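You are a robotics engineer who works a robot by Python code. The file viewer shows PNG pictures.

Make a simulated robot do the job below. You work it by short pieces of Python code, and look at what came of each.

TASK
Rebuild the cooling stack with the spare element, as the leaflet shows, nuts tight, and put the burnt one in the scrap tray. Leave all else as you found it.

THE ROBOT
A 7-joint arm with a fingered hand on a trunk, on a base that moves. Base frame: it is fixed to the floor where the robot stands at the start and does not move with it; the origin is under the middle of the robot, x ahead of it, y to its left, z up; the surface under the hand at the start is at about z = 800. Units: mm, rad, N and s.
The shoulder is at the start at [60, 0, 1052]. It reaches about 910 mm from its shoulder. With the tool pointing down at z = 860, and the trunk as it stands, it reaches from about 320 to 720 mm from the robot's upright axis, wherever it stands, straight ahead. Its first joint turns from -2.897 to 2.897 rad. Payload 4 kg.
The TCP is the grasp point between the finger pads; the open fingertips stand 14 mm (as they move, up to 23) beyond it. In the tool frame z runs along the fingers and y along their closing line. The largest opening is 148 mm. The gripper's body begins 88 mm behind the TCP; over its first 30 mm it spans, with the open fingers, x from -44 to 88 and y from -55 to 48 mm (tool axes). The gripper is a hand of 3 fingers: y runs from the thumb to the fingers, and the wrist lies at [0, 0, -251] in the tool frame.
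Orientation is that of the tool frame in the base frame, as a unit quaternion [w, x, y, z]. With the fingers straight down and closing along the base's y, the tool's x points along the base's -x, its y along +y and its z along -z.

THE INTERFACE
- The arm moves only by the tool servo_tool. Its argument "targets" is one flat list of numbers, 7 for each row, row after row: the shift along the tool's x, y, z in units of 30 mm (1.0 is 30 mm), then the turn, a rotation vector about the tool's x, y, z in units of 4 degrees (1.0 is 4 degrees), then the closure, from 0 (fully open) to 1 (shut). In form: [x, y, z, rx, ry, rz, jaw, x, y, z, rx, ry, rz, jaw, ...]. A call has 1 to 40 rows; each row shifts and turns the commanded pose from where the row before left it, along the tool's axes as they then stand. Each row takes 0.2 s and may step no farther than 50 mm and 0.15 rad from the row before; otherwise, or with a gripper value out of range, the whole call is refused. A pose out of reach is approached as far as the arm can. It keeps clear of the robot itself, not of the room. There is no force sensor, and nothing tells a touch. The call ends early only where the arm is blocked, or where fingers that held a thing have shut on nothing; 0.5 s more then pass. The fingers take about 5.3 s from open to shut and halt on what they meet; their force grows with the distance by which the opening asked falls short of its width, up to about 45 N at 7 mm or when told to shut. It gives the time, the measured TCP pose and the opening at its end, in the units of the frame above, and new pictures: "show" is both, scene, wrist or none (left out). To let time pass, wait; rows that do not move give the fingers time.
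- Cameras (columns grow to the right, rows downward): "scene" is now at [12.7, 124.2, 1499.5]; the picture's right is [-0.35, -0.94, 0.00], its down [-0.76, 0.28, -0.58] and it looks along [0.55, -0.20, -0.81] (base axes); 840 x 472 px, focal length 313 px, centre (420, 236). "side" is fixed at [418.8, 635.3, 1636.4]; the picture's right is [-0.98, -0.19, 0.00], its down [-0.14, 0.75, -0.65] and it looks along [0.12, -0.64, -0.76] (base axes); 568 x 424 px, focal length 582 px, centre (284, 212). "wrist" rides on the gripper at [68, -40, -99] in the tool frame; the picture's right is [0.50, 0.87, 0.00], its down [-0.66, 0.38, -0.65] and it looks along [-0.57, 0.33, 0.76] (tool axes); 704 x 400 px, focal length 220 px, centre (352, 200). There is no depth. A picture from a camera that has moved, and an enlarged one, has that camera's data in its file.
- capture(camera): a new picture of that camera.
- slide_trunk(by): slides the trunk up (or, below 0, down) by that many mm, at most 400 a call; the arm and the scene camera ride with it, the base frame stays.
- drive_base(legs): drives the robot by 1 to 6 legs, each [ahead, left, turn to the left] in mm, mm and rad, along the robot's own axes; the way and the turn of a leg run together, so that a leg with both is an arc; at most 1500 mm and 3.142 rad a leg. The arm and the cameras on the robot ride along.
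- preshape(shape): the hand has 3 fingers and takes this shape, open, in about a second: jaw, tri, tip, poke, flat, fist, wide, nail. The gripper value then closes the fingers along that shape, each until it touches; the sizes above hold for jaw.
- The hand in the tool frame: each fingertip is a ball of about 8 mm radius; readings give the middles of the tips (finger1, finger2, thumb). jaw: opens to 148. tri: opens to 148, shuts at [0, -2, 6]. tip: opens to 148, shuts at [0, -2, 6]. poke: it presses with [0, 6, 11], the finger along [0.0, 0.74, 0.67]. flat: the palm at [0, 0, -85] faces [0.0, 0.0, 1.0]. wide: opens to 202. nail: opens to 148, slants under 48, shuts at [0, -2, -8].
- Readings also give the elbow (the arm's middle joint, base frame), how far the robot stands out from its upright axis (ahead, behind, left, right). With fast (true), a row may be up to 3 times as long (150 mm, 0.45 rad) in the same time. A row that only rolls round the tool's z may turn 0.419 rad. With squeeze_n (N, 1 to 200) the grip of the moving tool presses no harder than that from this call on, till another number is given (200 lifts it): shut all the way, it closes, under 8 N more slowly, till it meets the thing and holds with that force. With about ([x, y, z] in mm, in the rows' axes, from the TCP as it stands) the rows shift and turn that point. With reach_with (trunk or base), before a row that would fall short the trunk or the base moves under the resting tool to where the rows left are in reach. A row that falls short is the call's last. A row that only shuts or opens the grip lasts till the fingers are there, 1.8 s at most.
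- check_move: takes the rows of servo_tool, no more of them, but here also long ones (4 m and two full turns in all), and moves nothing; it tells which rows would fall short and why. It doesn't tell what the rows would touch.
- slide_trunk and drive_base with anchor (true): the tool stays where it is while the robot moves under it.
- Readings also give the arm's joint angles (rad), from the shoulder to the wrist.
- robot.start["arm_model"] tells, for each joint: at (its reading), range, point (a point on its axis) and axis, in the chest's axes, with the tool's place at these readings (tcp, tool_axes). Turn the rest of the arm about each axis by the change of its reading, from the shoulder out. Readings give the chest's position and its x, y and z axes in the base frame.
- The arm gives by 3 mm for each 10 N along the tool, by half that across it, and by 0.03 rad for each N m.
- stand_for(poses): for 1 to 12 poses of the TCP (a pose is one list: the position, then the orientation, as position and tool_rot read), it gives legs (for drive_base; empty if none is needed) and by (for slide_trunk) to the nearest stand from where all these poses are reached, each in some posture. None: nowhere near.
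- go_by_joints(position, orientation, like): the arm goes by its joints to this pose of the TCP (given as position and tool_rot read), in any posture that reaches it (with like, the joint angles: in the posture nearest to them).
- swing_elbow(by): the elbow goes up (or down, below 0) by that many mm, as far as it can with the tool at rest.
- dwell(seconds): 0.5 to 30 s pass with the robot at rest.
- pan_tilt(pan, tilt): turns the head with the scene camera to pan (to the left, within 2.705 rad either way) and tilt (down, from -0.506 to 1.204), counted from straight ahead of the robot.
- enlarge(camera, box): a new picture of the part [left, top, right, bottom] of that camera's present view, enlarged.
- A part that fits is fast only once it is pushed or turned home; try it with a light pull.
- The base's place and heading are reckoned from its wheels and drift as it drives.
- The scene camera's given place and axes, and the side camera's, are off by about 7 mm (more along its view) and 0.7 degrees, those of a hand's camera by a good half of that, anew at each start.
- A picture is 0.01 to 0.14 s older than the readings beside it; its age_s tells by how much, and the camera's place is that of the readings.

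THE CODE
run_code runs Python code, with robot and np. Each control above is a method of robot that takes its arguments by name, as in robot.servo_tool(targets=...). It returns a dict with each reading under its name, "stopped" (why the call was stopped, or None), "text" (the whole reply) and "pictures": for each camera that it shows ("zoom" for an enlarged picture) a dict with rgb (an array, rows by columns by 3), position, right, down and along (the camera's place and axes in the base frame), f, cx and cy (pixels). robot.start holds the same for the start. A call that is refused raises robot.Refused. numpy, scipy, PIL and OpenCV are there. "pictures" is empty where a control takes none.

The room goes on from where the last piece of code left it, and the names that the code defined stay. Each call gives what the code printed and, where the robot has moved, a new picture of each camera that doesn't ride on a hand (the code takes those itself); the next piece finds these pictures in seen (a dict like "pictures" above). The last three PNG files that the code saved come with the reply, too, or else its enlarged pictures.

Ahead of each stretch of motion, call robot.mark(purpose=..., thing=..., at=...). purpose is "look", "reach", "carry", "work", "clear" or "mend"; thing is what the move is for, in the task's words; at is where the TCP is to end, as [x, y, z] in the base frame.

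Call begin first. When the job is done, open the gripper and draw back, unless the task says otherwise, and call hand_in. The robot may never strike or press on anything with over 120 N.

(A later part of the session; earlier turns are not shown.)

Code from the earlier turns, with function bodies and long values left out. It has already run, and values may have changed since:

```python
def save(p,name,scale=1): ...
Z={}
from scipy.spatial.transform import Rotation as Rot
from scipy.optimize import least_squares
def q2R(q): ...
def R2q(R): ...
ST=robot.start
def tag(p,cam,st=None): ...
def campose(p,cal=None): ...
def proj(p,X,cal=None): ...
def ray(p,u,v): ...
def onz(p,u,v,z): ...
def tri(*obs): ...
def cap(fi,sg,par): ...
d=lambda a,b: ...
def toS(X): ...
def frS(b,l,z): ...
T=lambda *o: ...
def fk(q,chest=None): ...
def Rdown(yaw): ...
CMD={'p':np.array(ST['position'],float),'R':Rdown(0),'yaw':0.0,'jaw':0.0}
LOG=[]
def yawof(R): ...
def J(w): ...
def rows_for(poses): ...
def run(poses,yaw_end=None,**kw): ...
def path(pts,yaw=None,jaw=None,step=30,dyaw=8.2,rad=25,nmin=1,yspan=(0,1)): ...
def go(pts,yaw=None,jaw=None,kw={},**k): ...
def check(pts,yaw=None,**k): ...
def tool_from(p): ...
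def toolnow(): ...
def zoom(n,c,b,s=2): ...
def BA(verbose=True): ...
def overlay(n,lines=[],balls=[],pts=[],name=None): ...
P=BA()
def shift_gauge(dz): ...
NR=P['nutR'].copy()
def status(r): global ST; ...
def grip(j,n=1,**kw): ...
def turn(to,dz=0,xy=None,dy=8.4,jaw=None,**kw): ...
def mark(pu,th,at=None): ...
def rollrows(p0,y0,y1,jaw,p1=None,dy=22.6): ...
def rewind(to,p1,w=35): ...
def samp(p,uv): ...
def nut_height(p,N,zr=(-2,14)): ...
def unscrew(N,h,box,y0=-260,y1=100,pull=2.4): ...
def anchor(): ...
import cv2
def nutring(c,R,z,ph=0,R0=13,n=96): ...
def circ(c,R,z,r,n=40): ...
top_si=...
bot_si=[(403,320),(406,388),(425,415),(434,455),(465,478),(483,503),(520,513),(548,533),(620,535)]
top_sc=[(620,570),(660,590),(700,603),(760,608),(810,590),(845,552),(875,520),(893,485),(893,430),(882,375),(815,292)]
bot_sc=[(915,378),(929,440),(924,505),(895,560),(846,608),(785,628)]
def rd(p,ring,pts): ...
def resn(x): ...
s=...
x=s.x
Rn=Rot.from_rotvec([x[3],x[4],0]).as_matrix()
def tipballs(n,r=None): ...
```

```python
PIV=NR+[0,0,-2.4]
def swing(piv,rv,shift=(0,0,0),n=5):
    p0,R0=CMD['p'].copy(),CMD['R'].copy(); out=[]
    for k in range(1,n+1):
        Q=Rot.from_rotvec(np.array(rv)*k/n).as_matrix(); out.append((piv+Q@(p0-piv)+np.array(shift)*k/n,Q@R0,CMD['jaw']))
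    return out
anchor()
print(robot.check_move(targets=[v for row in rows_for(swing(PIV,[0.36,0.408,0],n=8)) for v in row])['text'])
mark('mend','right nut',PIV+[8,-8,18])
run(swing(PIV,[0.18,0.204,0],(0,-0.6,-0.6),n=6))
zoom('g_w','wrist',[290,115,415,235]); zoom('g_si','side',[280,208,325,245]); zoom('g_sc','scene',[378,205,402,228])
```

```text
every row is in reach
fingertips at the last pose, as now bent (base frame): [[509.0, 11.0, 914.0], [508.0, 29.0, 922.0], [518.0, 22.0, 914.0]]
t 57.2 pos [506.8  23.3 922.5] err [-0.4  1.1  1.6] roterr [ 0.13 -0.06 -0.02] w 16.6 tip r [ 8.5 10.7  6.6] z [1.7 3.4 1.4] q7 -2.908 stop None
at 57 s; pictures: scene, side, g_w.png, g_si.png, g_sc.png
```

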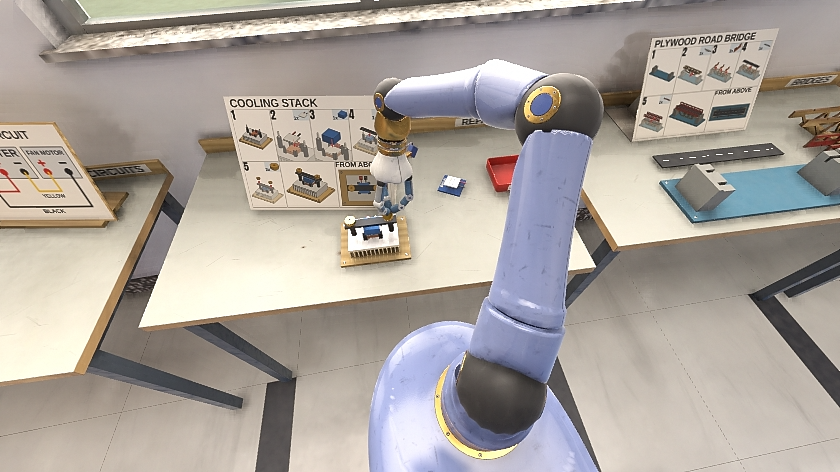

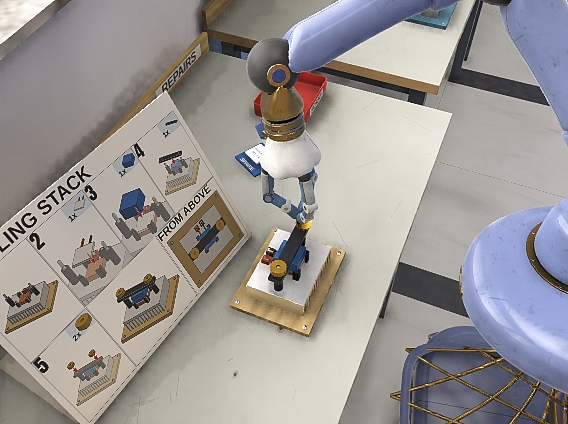

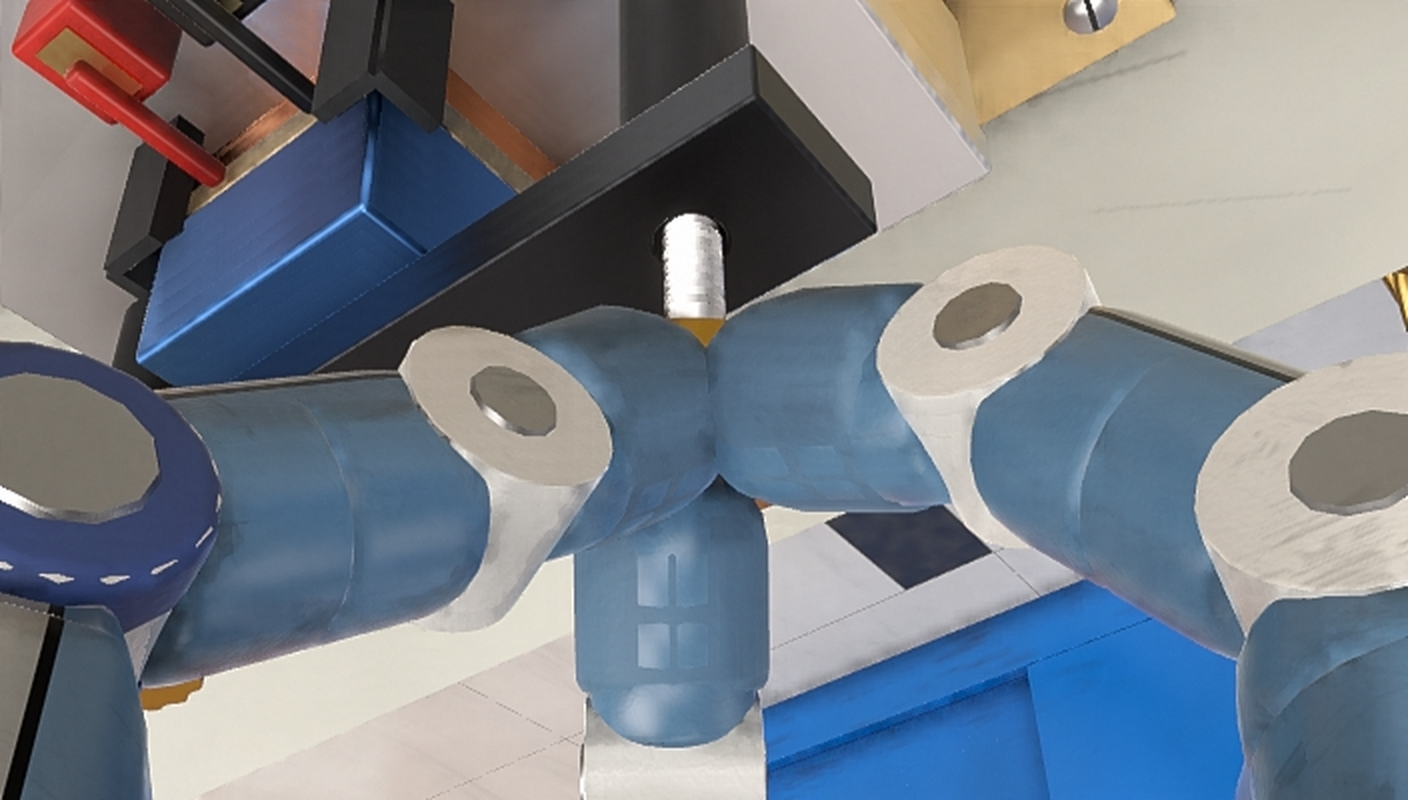

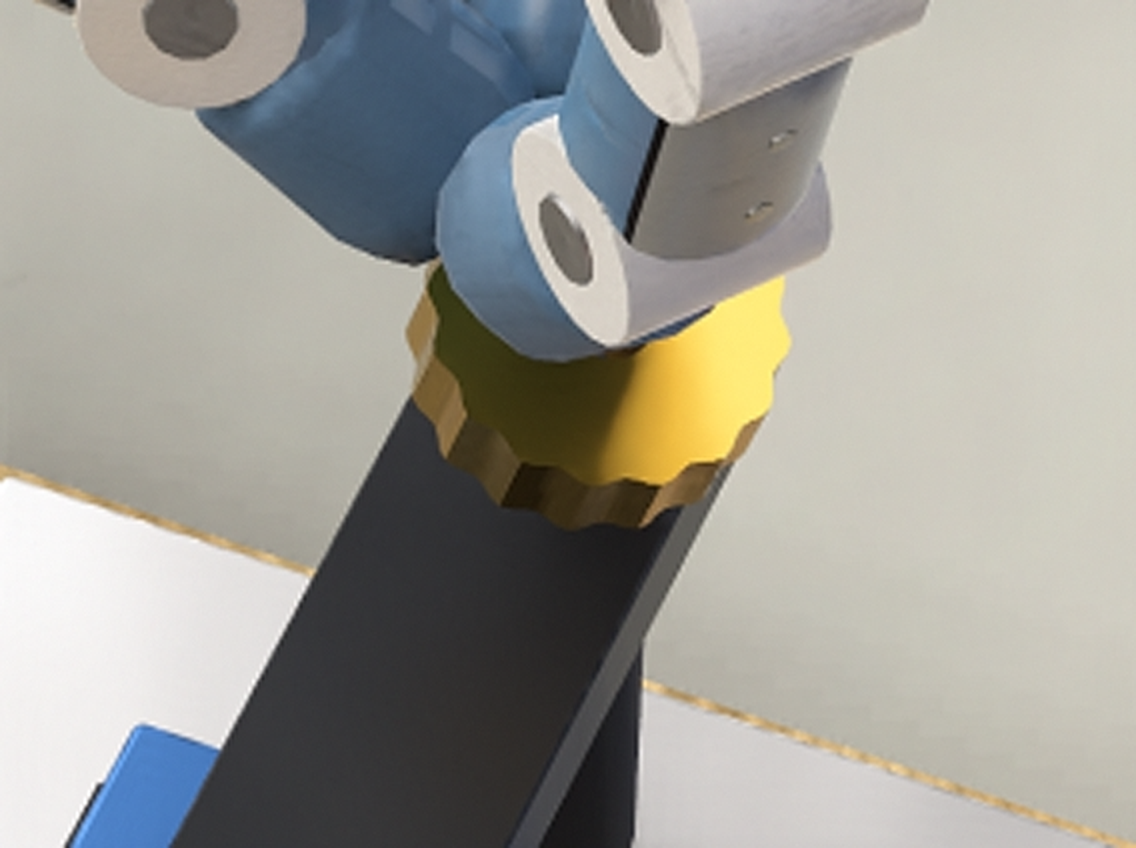

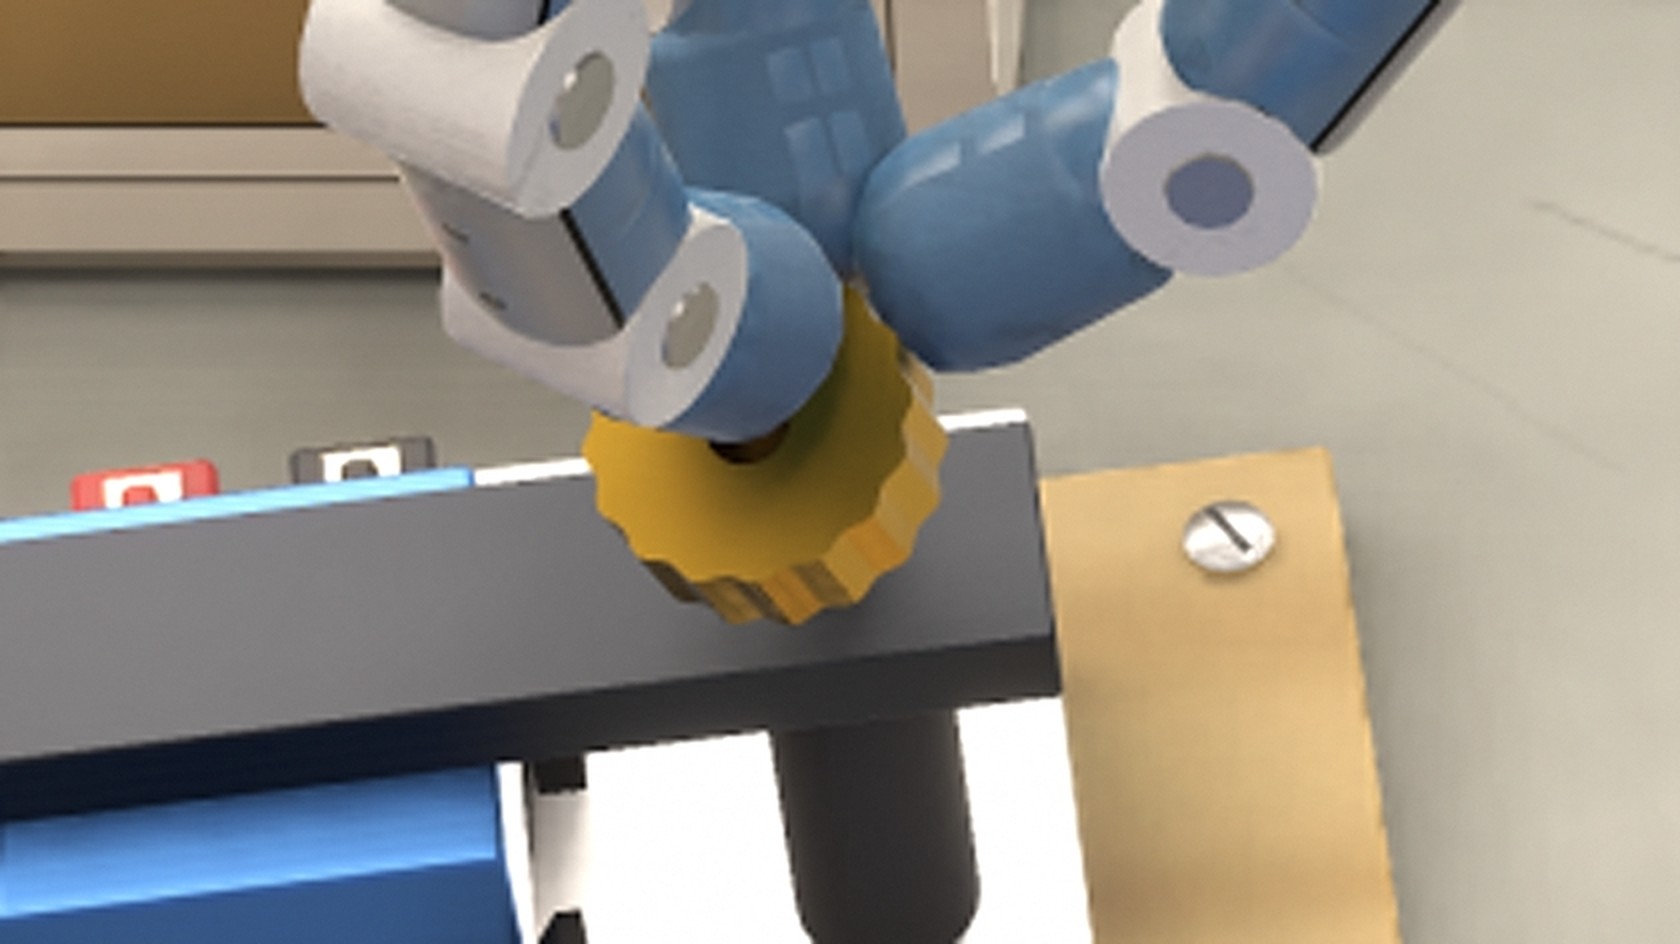

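```python
def fitnut(obs,x0):
    def resn(x):
        R=Rot.from_rotvec([x[3],x[4],0]).as_matrix(); t=circ(x[:3],R,0,12.6,120); b=circ(x[:3],R,-8.5,12.8,120); r=[]
        for n,top,bot in obs: r+=rd(n,t,top)+rd(n,b,bot)
        return np.array(r)
    s=least_squares(resn,x0,x_scale=[1,1,1,.1,.1],jac=lambda x:np.stack([(resn(x+e)-resn(x-e))/(2*e.sum()) for e in np.diag([.05,.05,.05,.005,.005])],1))
    x=s.x; Rn=Rot.from_rotvec([x[3],x[4],0]).as_matrix(); print(x,x[:3]-NR,Rn[:,2],np.degrees(np.hypot(x[3],x[4])),s.fun.round(1))
    n=obs[0][0]; print([b[0].round(1) for b in tipballs(n)],[(Rn.T@(b[0]-x[:3])).round(1) for b in tipballs(n)],'stud',Rn.T@(PIV-x[:3]))
    return x,Rn
x,Rn=fitnut([('g_si',[(427,290),(438,320),(436,355),(460,385),(468,422),(503,438),(522,465),(555,467),(580,486),(620,478),(655,485),(690,464),(725,460),(760,410),(774,375),(791,345),(785,280)],[(405,335),(415,400),(447,462),(503,507),(570,530),(640,528),(700,500)]),
('g_sc',[(583,450),(597,475),(597,505),(640,560),(695,584),(725,577),(755,584),(815,560),(872,517),(905,462),(905,390),(897,340)],[(738,625),(797,625),(858,603),(910,560),(942,497),(948,440)])],x)
for n in ('g_w','g_si','g_sc'):
    overlay(n,lines=[circ(x[:3],Rn,0,12.8),circ(x[:3],Rn,-8.5,12.8),circ(x[:3],Rn,-14,6),circ(x[:3],Rn,0,3.3),circ(PIV,np.eye(3),0,2),circ(NR,np.eye(3),-14.3,3)],balls=tipballs(n),pts=[P['barFR'],P['blkBR'],P['blkBL'],P['kFR'],P['sBR']])
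print(ST['text'])
```

```text
[497.56   34.112 911.063  -0.27   -0.198] [-4.834  6.205  9.272] [-0.194  0.265  0.945] 19.157111494945724 [-0.5  0.4 -0.3  0.5 -0.5  0.4 -0.4  0.4 -0.3  0.6 -0.2  0.5 -0.4  0.2  0.3 -0.5 -0.6 -0.4 -0.1 -0.2 -0.1 -0.  -0.   0.1 -0.5  0.3 -0.4 -0.5 -0.4
  0.5 -0.2  0.2 -0.  -0.1  0.4 -0.3  0.  -0.  -0.1 -0.3 -0.2 -0.3]
[array([504.6,  15.3, 919.7]), array([502.8,  33.7, 921.8]), array([513. ,  24.3, 920. ])] [array([  8.1, -20.2,   1.9]), array([ 7.2, -3.1,  9. ]), array([ 16.6, -11.4,   2.8])] stud [  2.31   -2.766 -13.605]
time_s: 57.2
position: [506.5, 23.4, 922.1]
tool_rot: [-0.005, 0.758, -0.638, -0.134]
grip_width: 16.6
shape: jaw
fingertips: [[7.9, 3.2, 1.7], [-10.5, 1.8, 3.4], [0.5, -6.6, 1.4]]
joint angles: [0.724, 0.82, 1.044, 1.616, -0.492, 1.264, -2.908]
elbow: [275.5, -148.2, 1265.9]
joints allow a turn about the tool's z of: [6.283, -0.524]
trunk travel left (down, up): [-487.0, 103.0]
robot x, y, heading: [3.2, -1.2, -0.003]
stands out: [611.0, 285.0, 316.0, 261.0]
chest position: [0.4, 0.4, 1052.1]
chest axes: [[1.0, 0.0001, 0.0001], [-0.0001, 1.0, -0.0003], [-0.0001, 0.0003, 1.0]]
head pan, tilt: [-0.354, 0.949]
at 57 s; pictures: g_w.png, g_si.png, g_sc.png
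```

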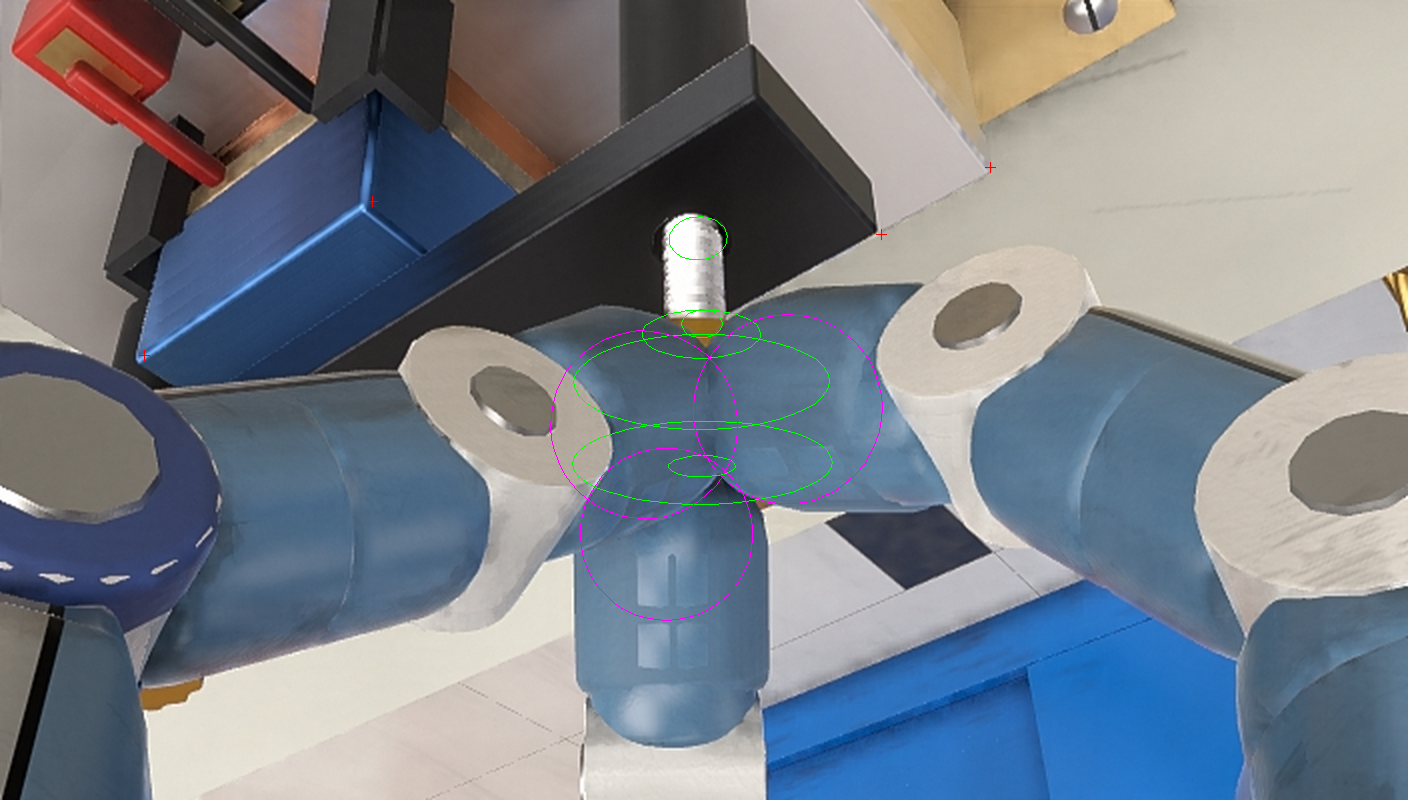

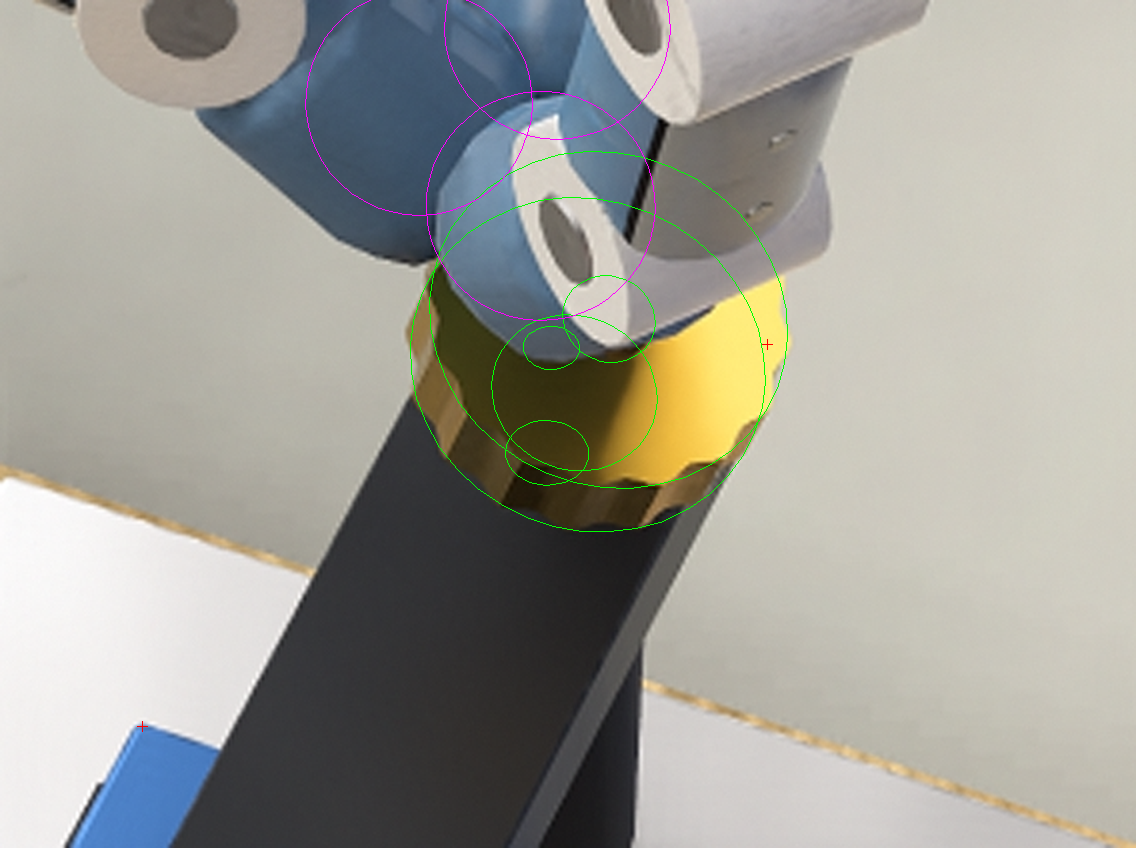

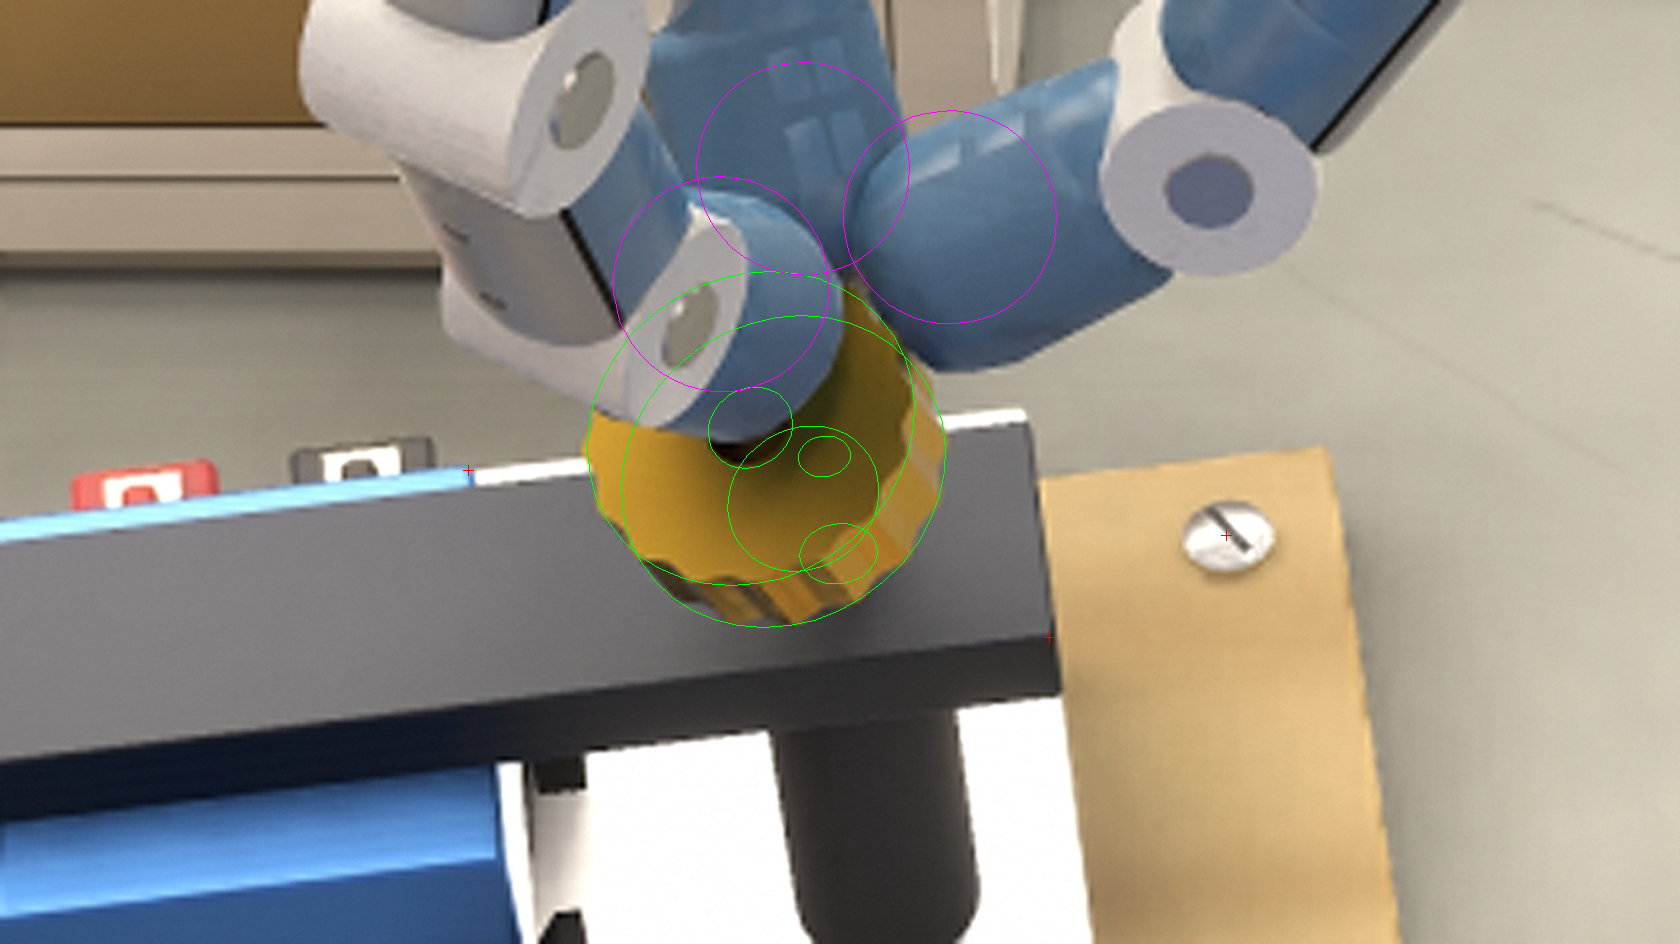

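```python
def fitteeth(obs,x0,H=9.0,R0=13.0):
    best=None
    for ph in np.linspace(0,np.pi/8,6,endpoint=False):
        def res(x):
            R=Rot.from_rotvec([x[3],x[4],0]).as_matrix(); a=x[5]+np.arange(16)*np.pi/8; r=[]
            for n,top,bot in obs:
                k=np.linalg.norm(x0[:3]-Z[n]['position'])/Z[n]['f']/2
                for z,pts in ((0,top),(-H,bot)):
                    uv=proj(n,x[:3]+np.stack([R0*np.cos(a),R0*np.sin(a),z+0*a],1)@R.T)
                    for q in pts: e=uv-q; r+=list(e[np.argmin((e**2).sum(1))]*k)
            return np.array(r)
        s=least_squares(res,np.r_[x0[:5],ph],x_scale=[1,1,1,.1,.1,.1])
        if best is None or s.cost<best.cost: best=s
    x=best.x; Rn=Rot.from_rotvec([x[3],x[4],0]).as_matrix(); print(x,x[:3]-PIV,Rn[:,2],np.degrees(np.hypot(x[3],x[4])),'rms',np.sqrt(np.mean(best.fun**2)))
    n=obs[0][0]; print([b[0].round(1) for b in tipballs(n)],[(Rn.T@(b[0]-x[:3])).round(1) for b in tipballs(n)],'stud',Rn.T@(PIV-x[:3]))
    return x,Rn
xf,Rf=fitteeth([('f_si',[(452,318),(452,365),(478,425),(525,477),(578,503),(650,506)],[(403,320),(406,388),(434,455),(483,503),(548,533)]),('f_sc',[(760,608),(815,585),(863,548),(893,485),(893,430)],[(929,440),(924,505),(895,560),(846,608),(785,628)])],np.array([496.8,35.3,911.2,-.36,-.4]))
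x,Rn=fitteeth([('g_si',[(436,355),(468,422),(522,465),(585,486),(655,485),(725,460),(791,345)],[(405,335),(415,400),(447,462),(503,507),(570,530),(640,528)]),
('g_sc',[(583,450),(597,505),(640,560),(695,584),(755,584),(815,560),(872,517),(905,462)],[(738,625),(797,625),(858,603),(910,560),(942,497),(948,437)])],x)
for n,xx,RR in (('g_si',x,Rn),('g_sc',x,Rn),('f_sc',xf,Rf)):
    overlay(n,lines=[nutring(xx[:3],RR,0,xx[5]),nutring(xx[:3],RR,-9,xx[5]),circ(xx[:3],RR,0,3.3)])
print(tri(('g_si',567,238),('g_sc',690,325)))
```

```text
[496.76   35.534 911.171  -0.369  -0.415   0.096] [-5.634  7.627 11.78 ] [-0.394  0.35   0.85 ] 31.799169749975764 rms 0.4422537013357145
[array([502.1,  18.3, 919.7]), array([499.9,  35.9, 920.7]), array([511. ,  29.1, 920.9])] [array([  6.9, -18.7,  -0.9]), array([ 6.7, -2.8,  7. ]), array([16.4, -8.4,  0.4])] stud [ -0.049  -2.58  -14.901]
[497.588  34.274 911.506  -0.311  -0.192   0.089] [-4.806  6.367 12.115] [-0.188  0.304  0.934] 20.935364660226714 rms 0.1872111602729384
[array([504.6,  15.3, 919.7]), array([502.8,  33.7, 921.8]), array([513. ,  24.3, 920. ])] [array([  7.8, -20.3,   0.6]), array([ 7. , -3.5,  8.4]), array([ 16.4, -11.6,   2. ])] stud [  2.256  -2.238 -14.153]
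(array([500.261,  36.715, 921.775]), [0.41, 0.41])
at 57 s; pictures: g_si.png, g_sc.png, f_sc.png
```

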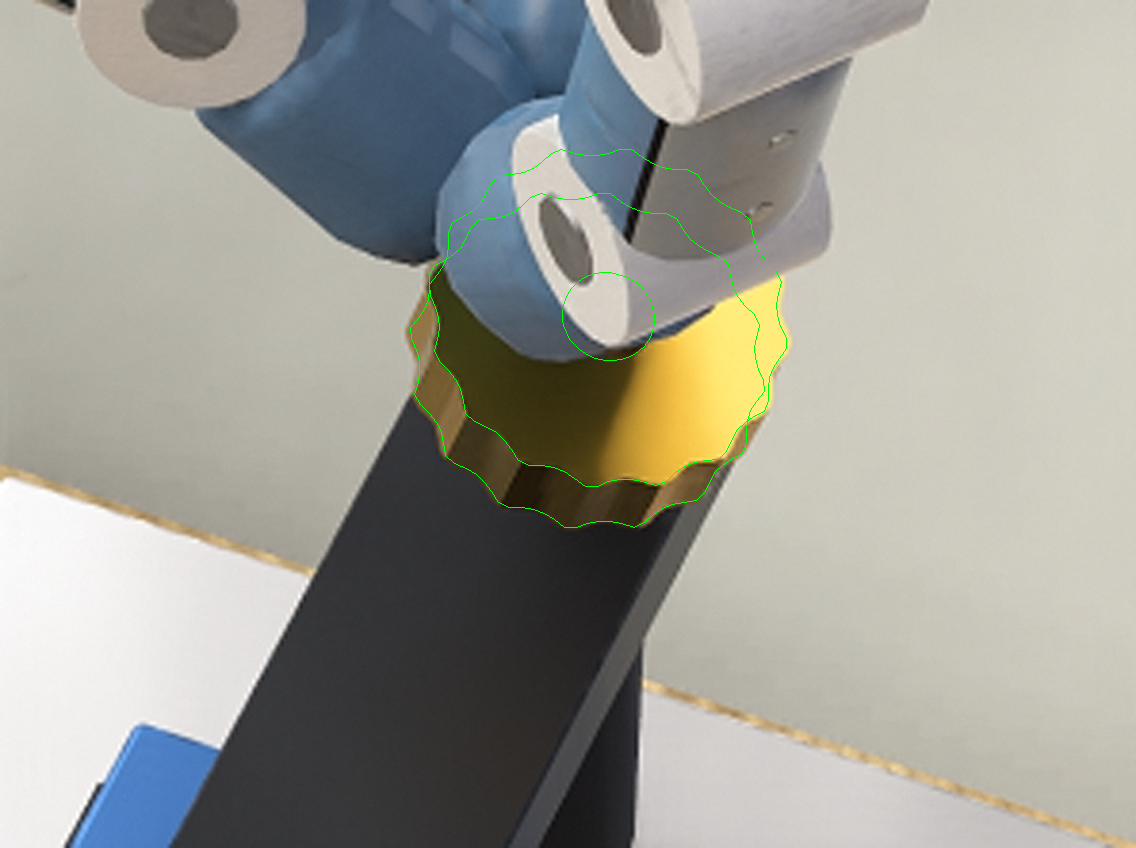

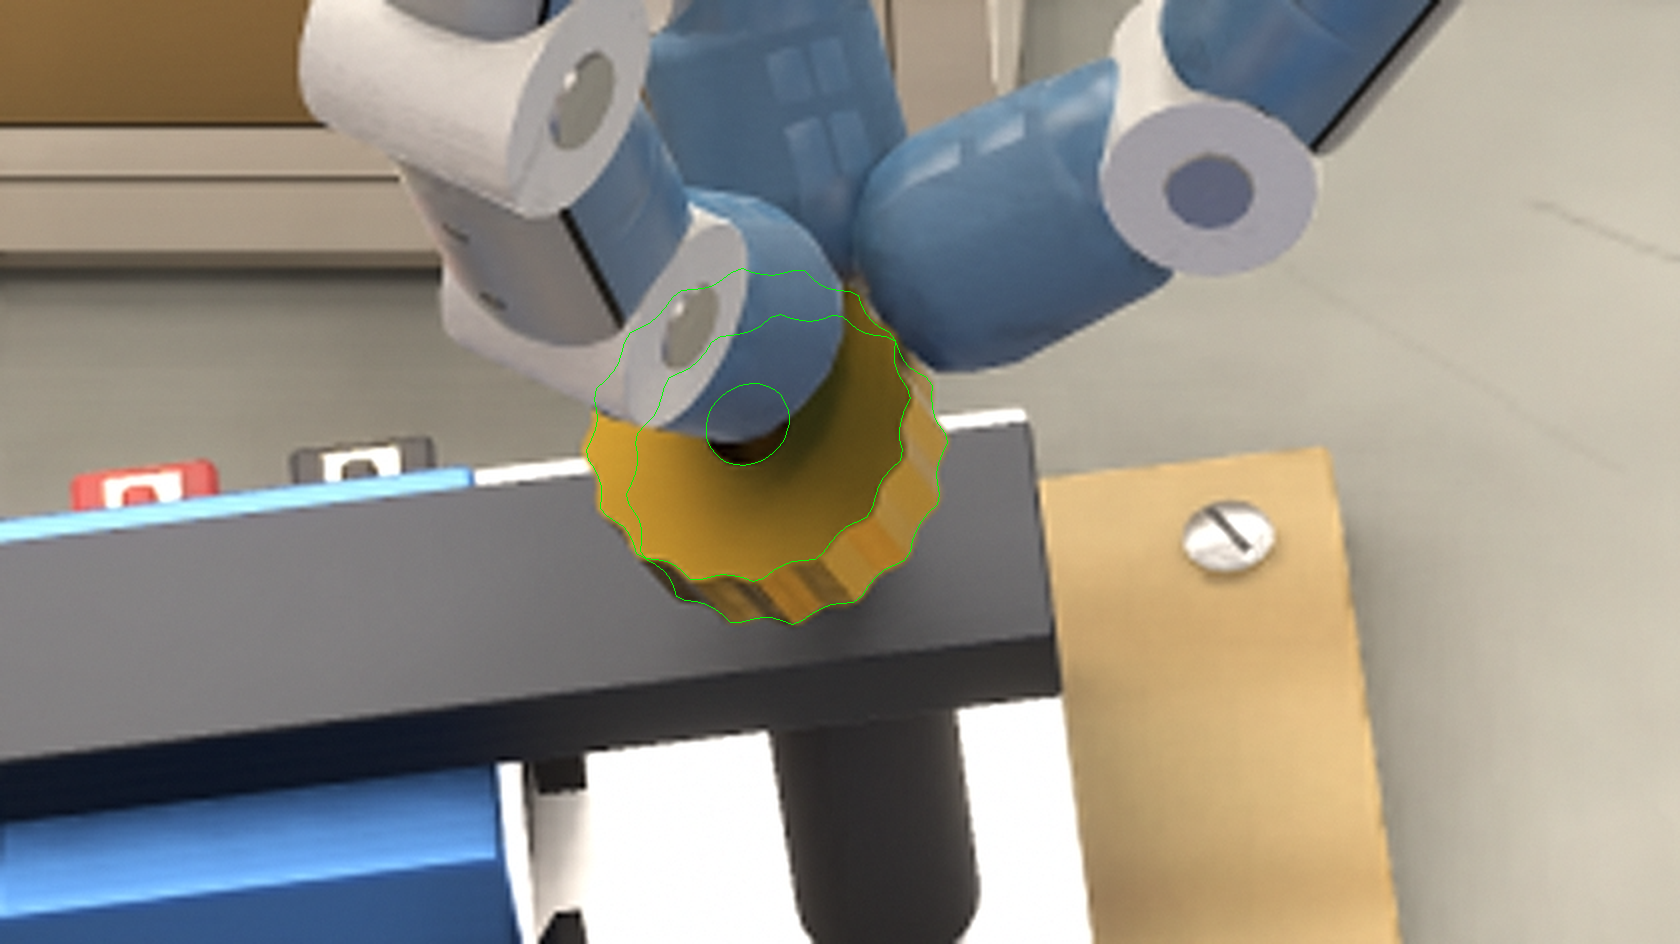

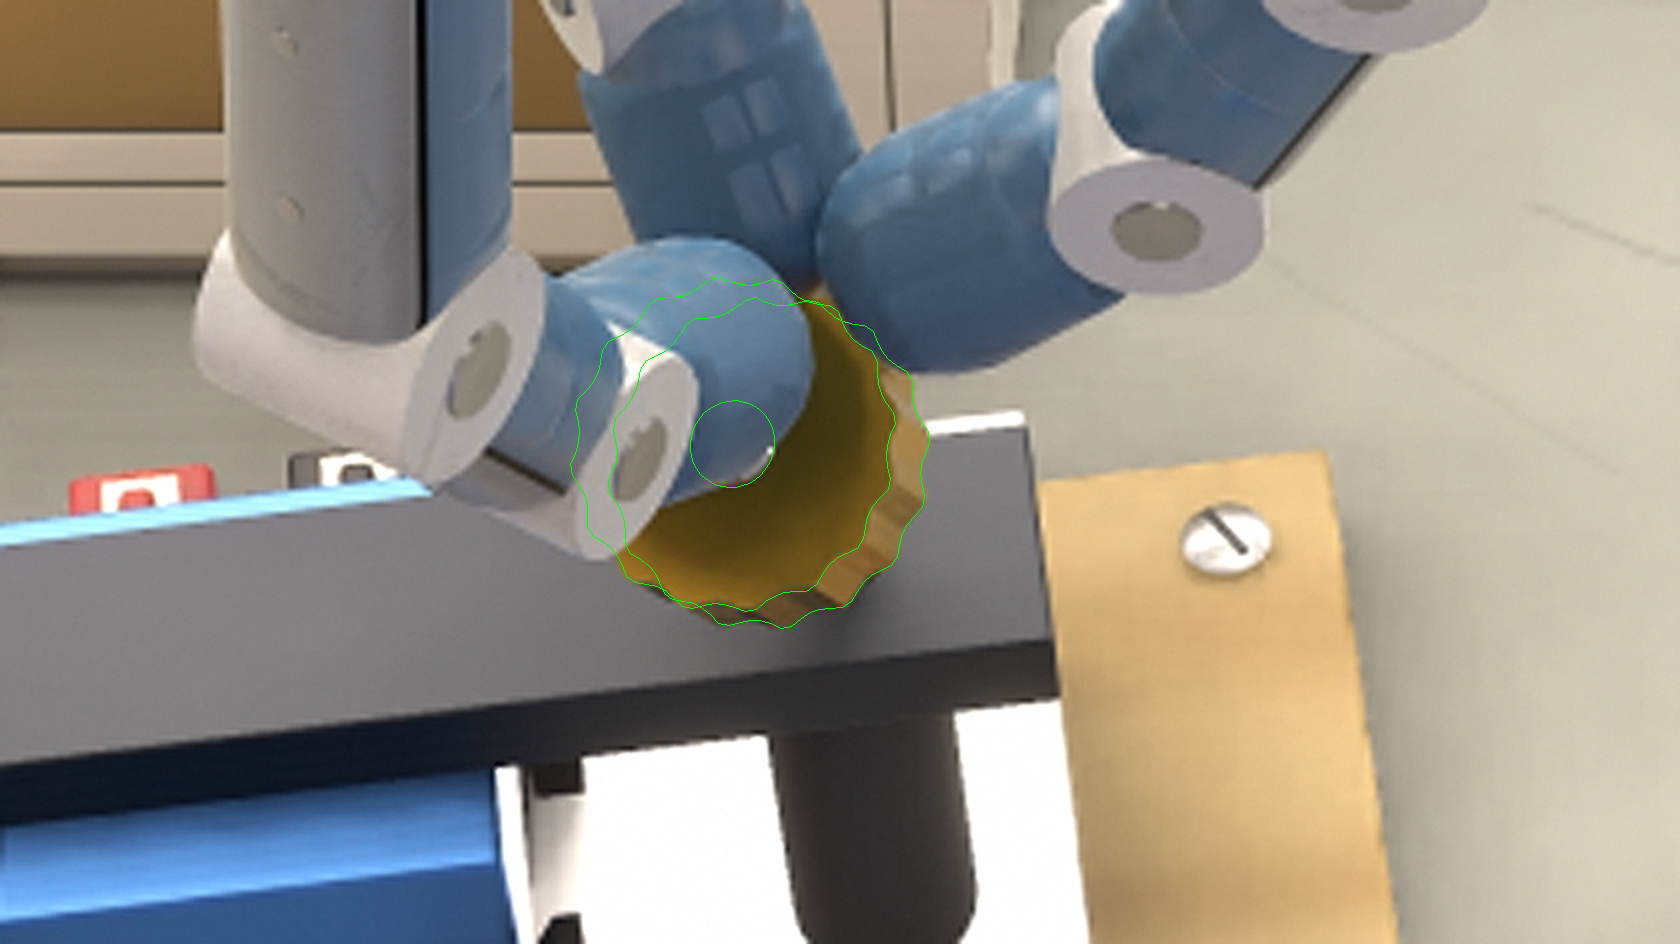

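```python
def rollplan(x,Rn,dn,dh,n=6,press=0.7,rho=8.0):
    p0,R0=CMD['p'].copy(),CMD['R'].copy(); tip=np.array(ST['fingertips'][1]); c0=p0+R0@tip
    cn=Rn.T@(c0-x[:3]); Bn=Rn.T@(PIV-x[:3]); dn=np.array(dn); dh=np.array(dh); out=[]
    for k in range(1,n+1):
        Rk=Rot.from_rotvec(dn*k/n).as_matrix()@Rn; Rh=Rot.from_rotvec(dh*k/n).as_matrix()@R0
        cn=cn+rho*np.cross(Rk.T@((dh-dn)/n),[0,0,1]); c=PIV+Rk@(cn-Bn)-[0,0,press]
        out.append((c-Rh@tip,Rh,CMD['jaw']))
    print('ball',c0.round(1),'->',c.round(1),'A',cn.round(1)); return out
anchor()
DN=np.array([0.435,0.316,0]); DH=np.array([-0.19,-0.745,0])
print(robot.check_move(targets=[v for row in rows_for(rollplan(x,Rn,DN,DH,12)) for v in row])['text'])
ps=rollplan(x,Rn,DN/3,DH/3); mark('mend','right nut',ps[-1][0]); run(ps)
zoom('h_w','wrist',[290,115,415,235]); zoom('h_si','side',[280,208,325,245]); zoom('h_sc','scene',[378,205,402,228])
```

```text
ball [502.8  33.7 921.7] -> [501.5  28.8 921.8] A [-1.4  1.5  8.4]
every row is in reach
fingertips at the last pose, as now bent (base frame): [[503.0, 10.0, 923.0], [500.0, 28.0, 920.0], [509.0, 20.0, 927.0]]
ball [502.8  33.7 921.7] -> [502.4  32.  921. ] A [ 4.2 -1.8  8.4]
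t 58.8 pos [506.9  22.2 921.1] err [ 0.9  0.4 -2.2] roterr [ 0.19  0.11 -0.05] w 16.1 tip r [ 8.5 10.7  6.1] z [1.1 3.4 0.9] q7 -2.805 stop None
at 59 s; pictures: scene, side, h_w.png, h_si.png, h_sc.png
```

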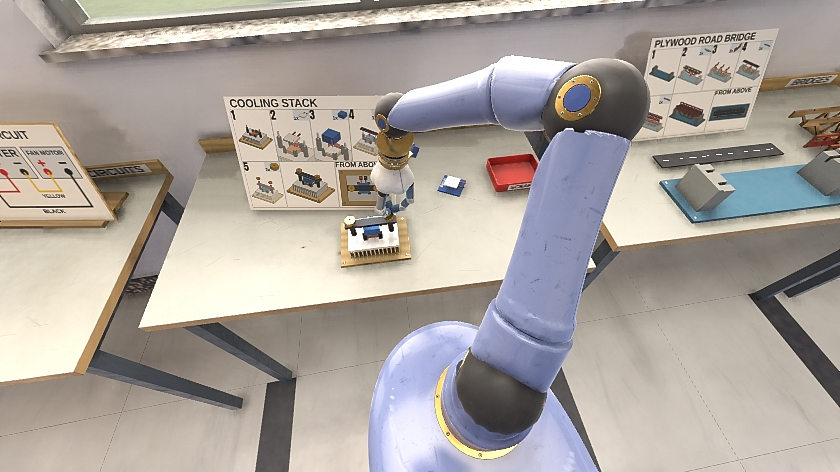

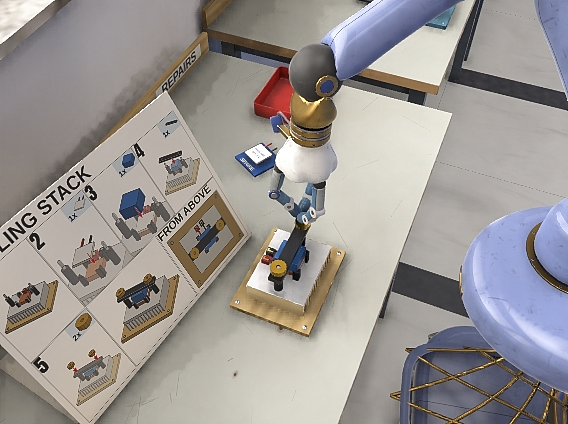

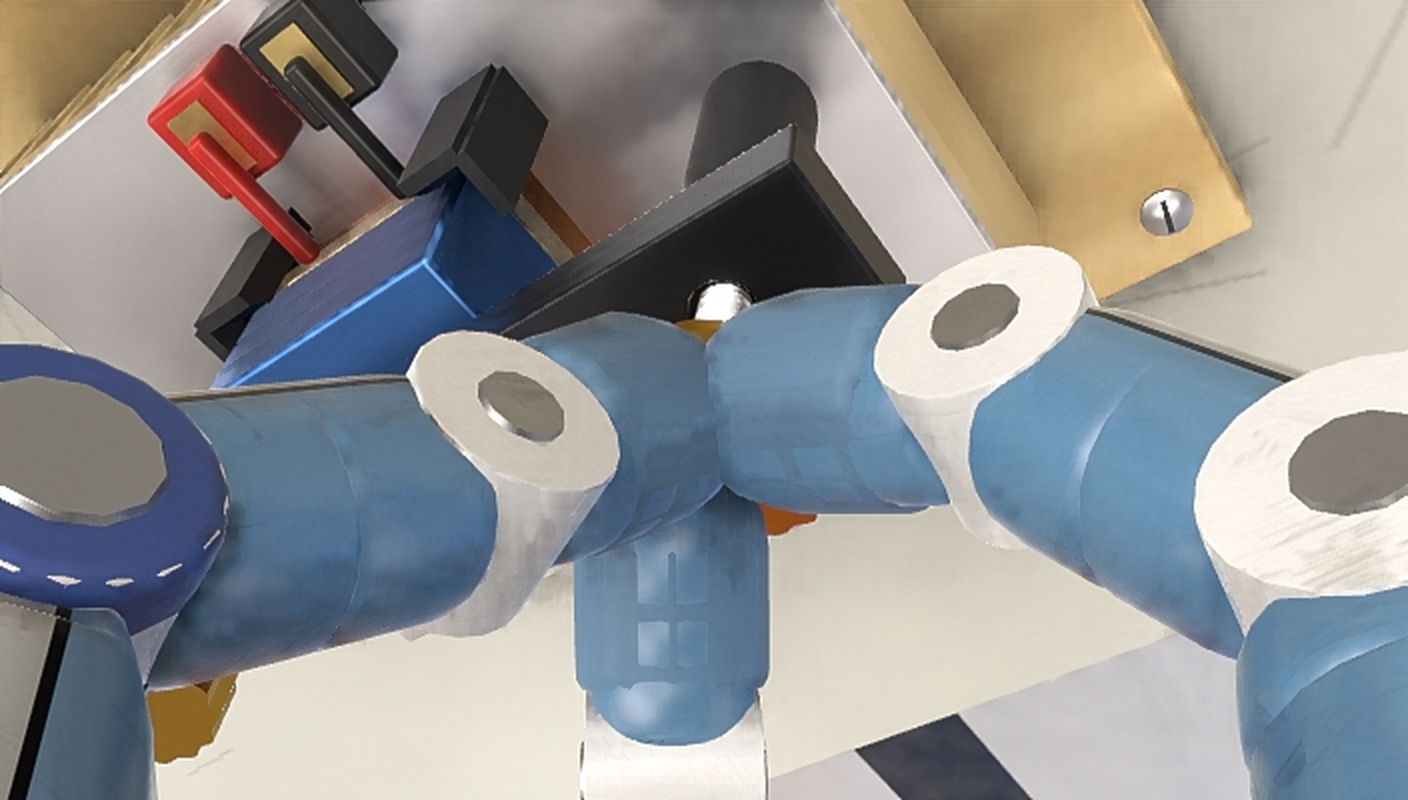

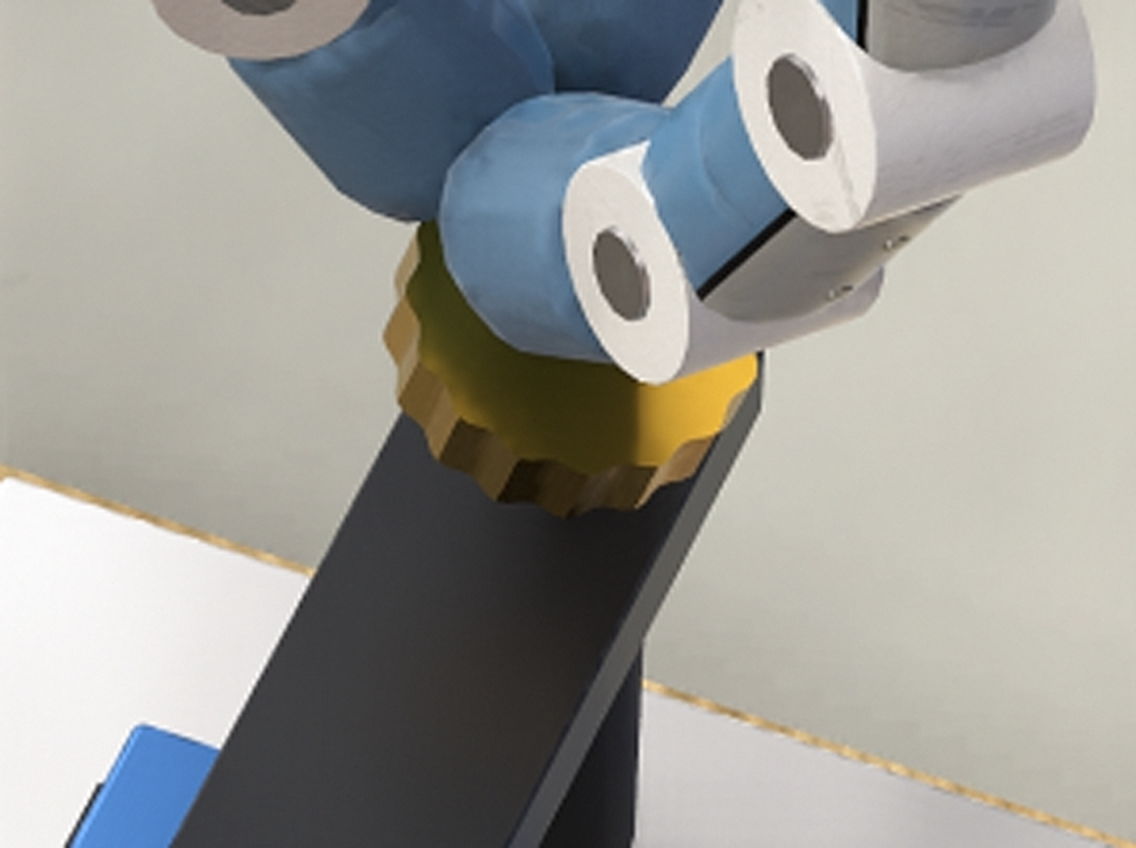

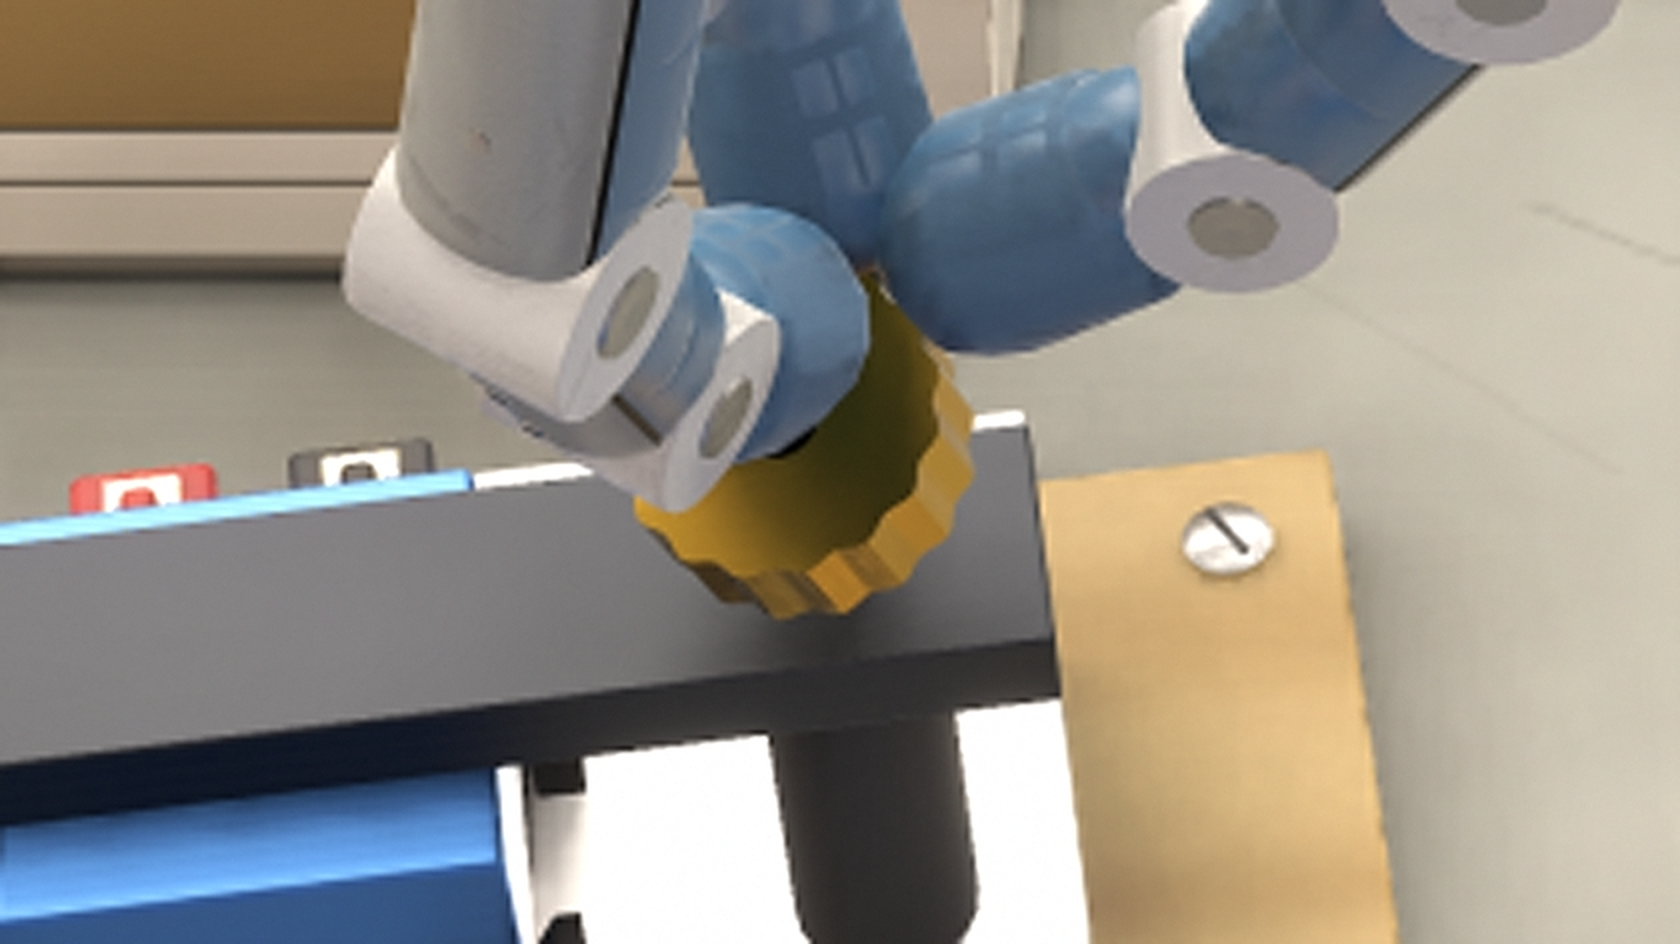

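```python
xg,Rg=x,Rn
x,Rn=fitteeth([('h_si',[(404,297),(420,362),(460,420),(518,461),(588,474),(660,465),(720,434),(757,375)],[(382,337),(397,402),(437,460),(497,502),(568,517),(637,508)]),
('h_sc',[(636,520),(685,561),(745,577),(806,571),(864,543),(914,492),(940,432),(938,372)],[(783,620),(845,614),(904,583),(950,535),(976,475),(976,415)])],x)
for n in ('h_si','h_sc','h_w'):
    overlay(n,lines=[nutring(x[:3],Rn,0,x[5]),nutring(x[:3],Rn,-9,x[5]),circ(x[:3],Rn,0,3.3),circ(x[:3],Rn,-14,6)],balls=tipballs(n),pts=[P['blkBR'],P['sFR'],NR+[0,0,-14.3]])
for n,xx,RR in (('f_si',xf,Rf),('g_si',xg,Rg),('h_si',x,Rn)):
    p=Z[n]; print('nut in tool',p['Rt'].T@(xx[:3]-p['tcp']),p['Rt'].T@RR[:,2])
```

```text
[499.552  31.418 909.226  -0.309  -0.201   0.21 ] [-2.842  3.512  9.835] [-0.197  0.302  0.933] 21.142125565428277 rms 0.1114524157796119
[array([505.8,  13.9, 919. ]), array([503.3,  32.5, 918.8]), array([512.9,  23.4, 920.6])] [array([  7.5, -19.4,   2.6]), array([ 5.6, -1.8,  8.5]), array([ 15.1, -10.7,   5.6])] stud [  0.74   -0.286 -10.794]
nut in tool [-9.486  4.257 11.472] [-0.414  0.328 -0.849]
nut in tool [-9.698  5.015 14.422] [-0.52   0.279 -0.807]
nut in tool [-9.118  6.251 12.621] [-0.434  0.079 -0.897]
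at 59 s; pictures: h_si.png, h_sc.png, h_w.png
```

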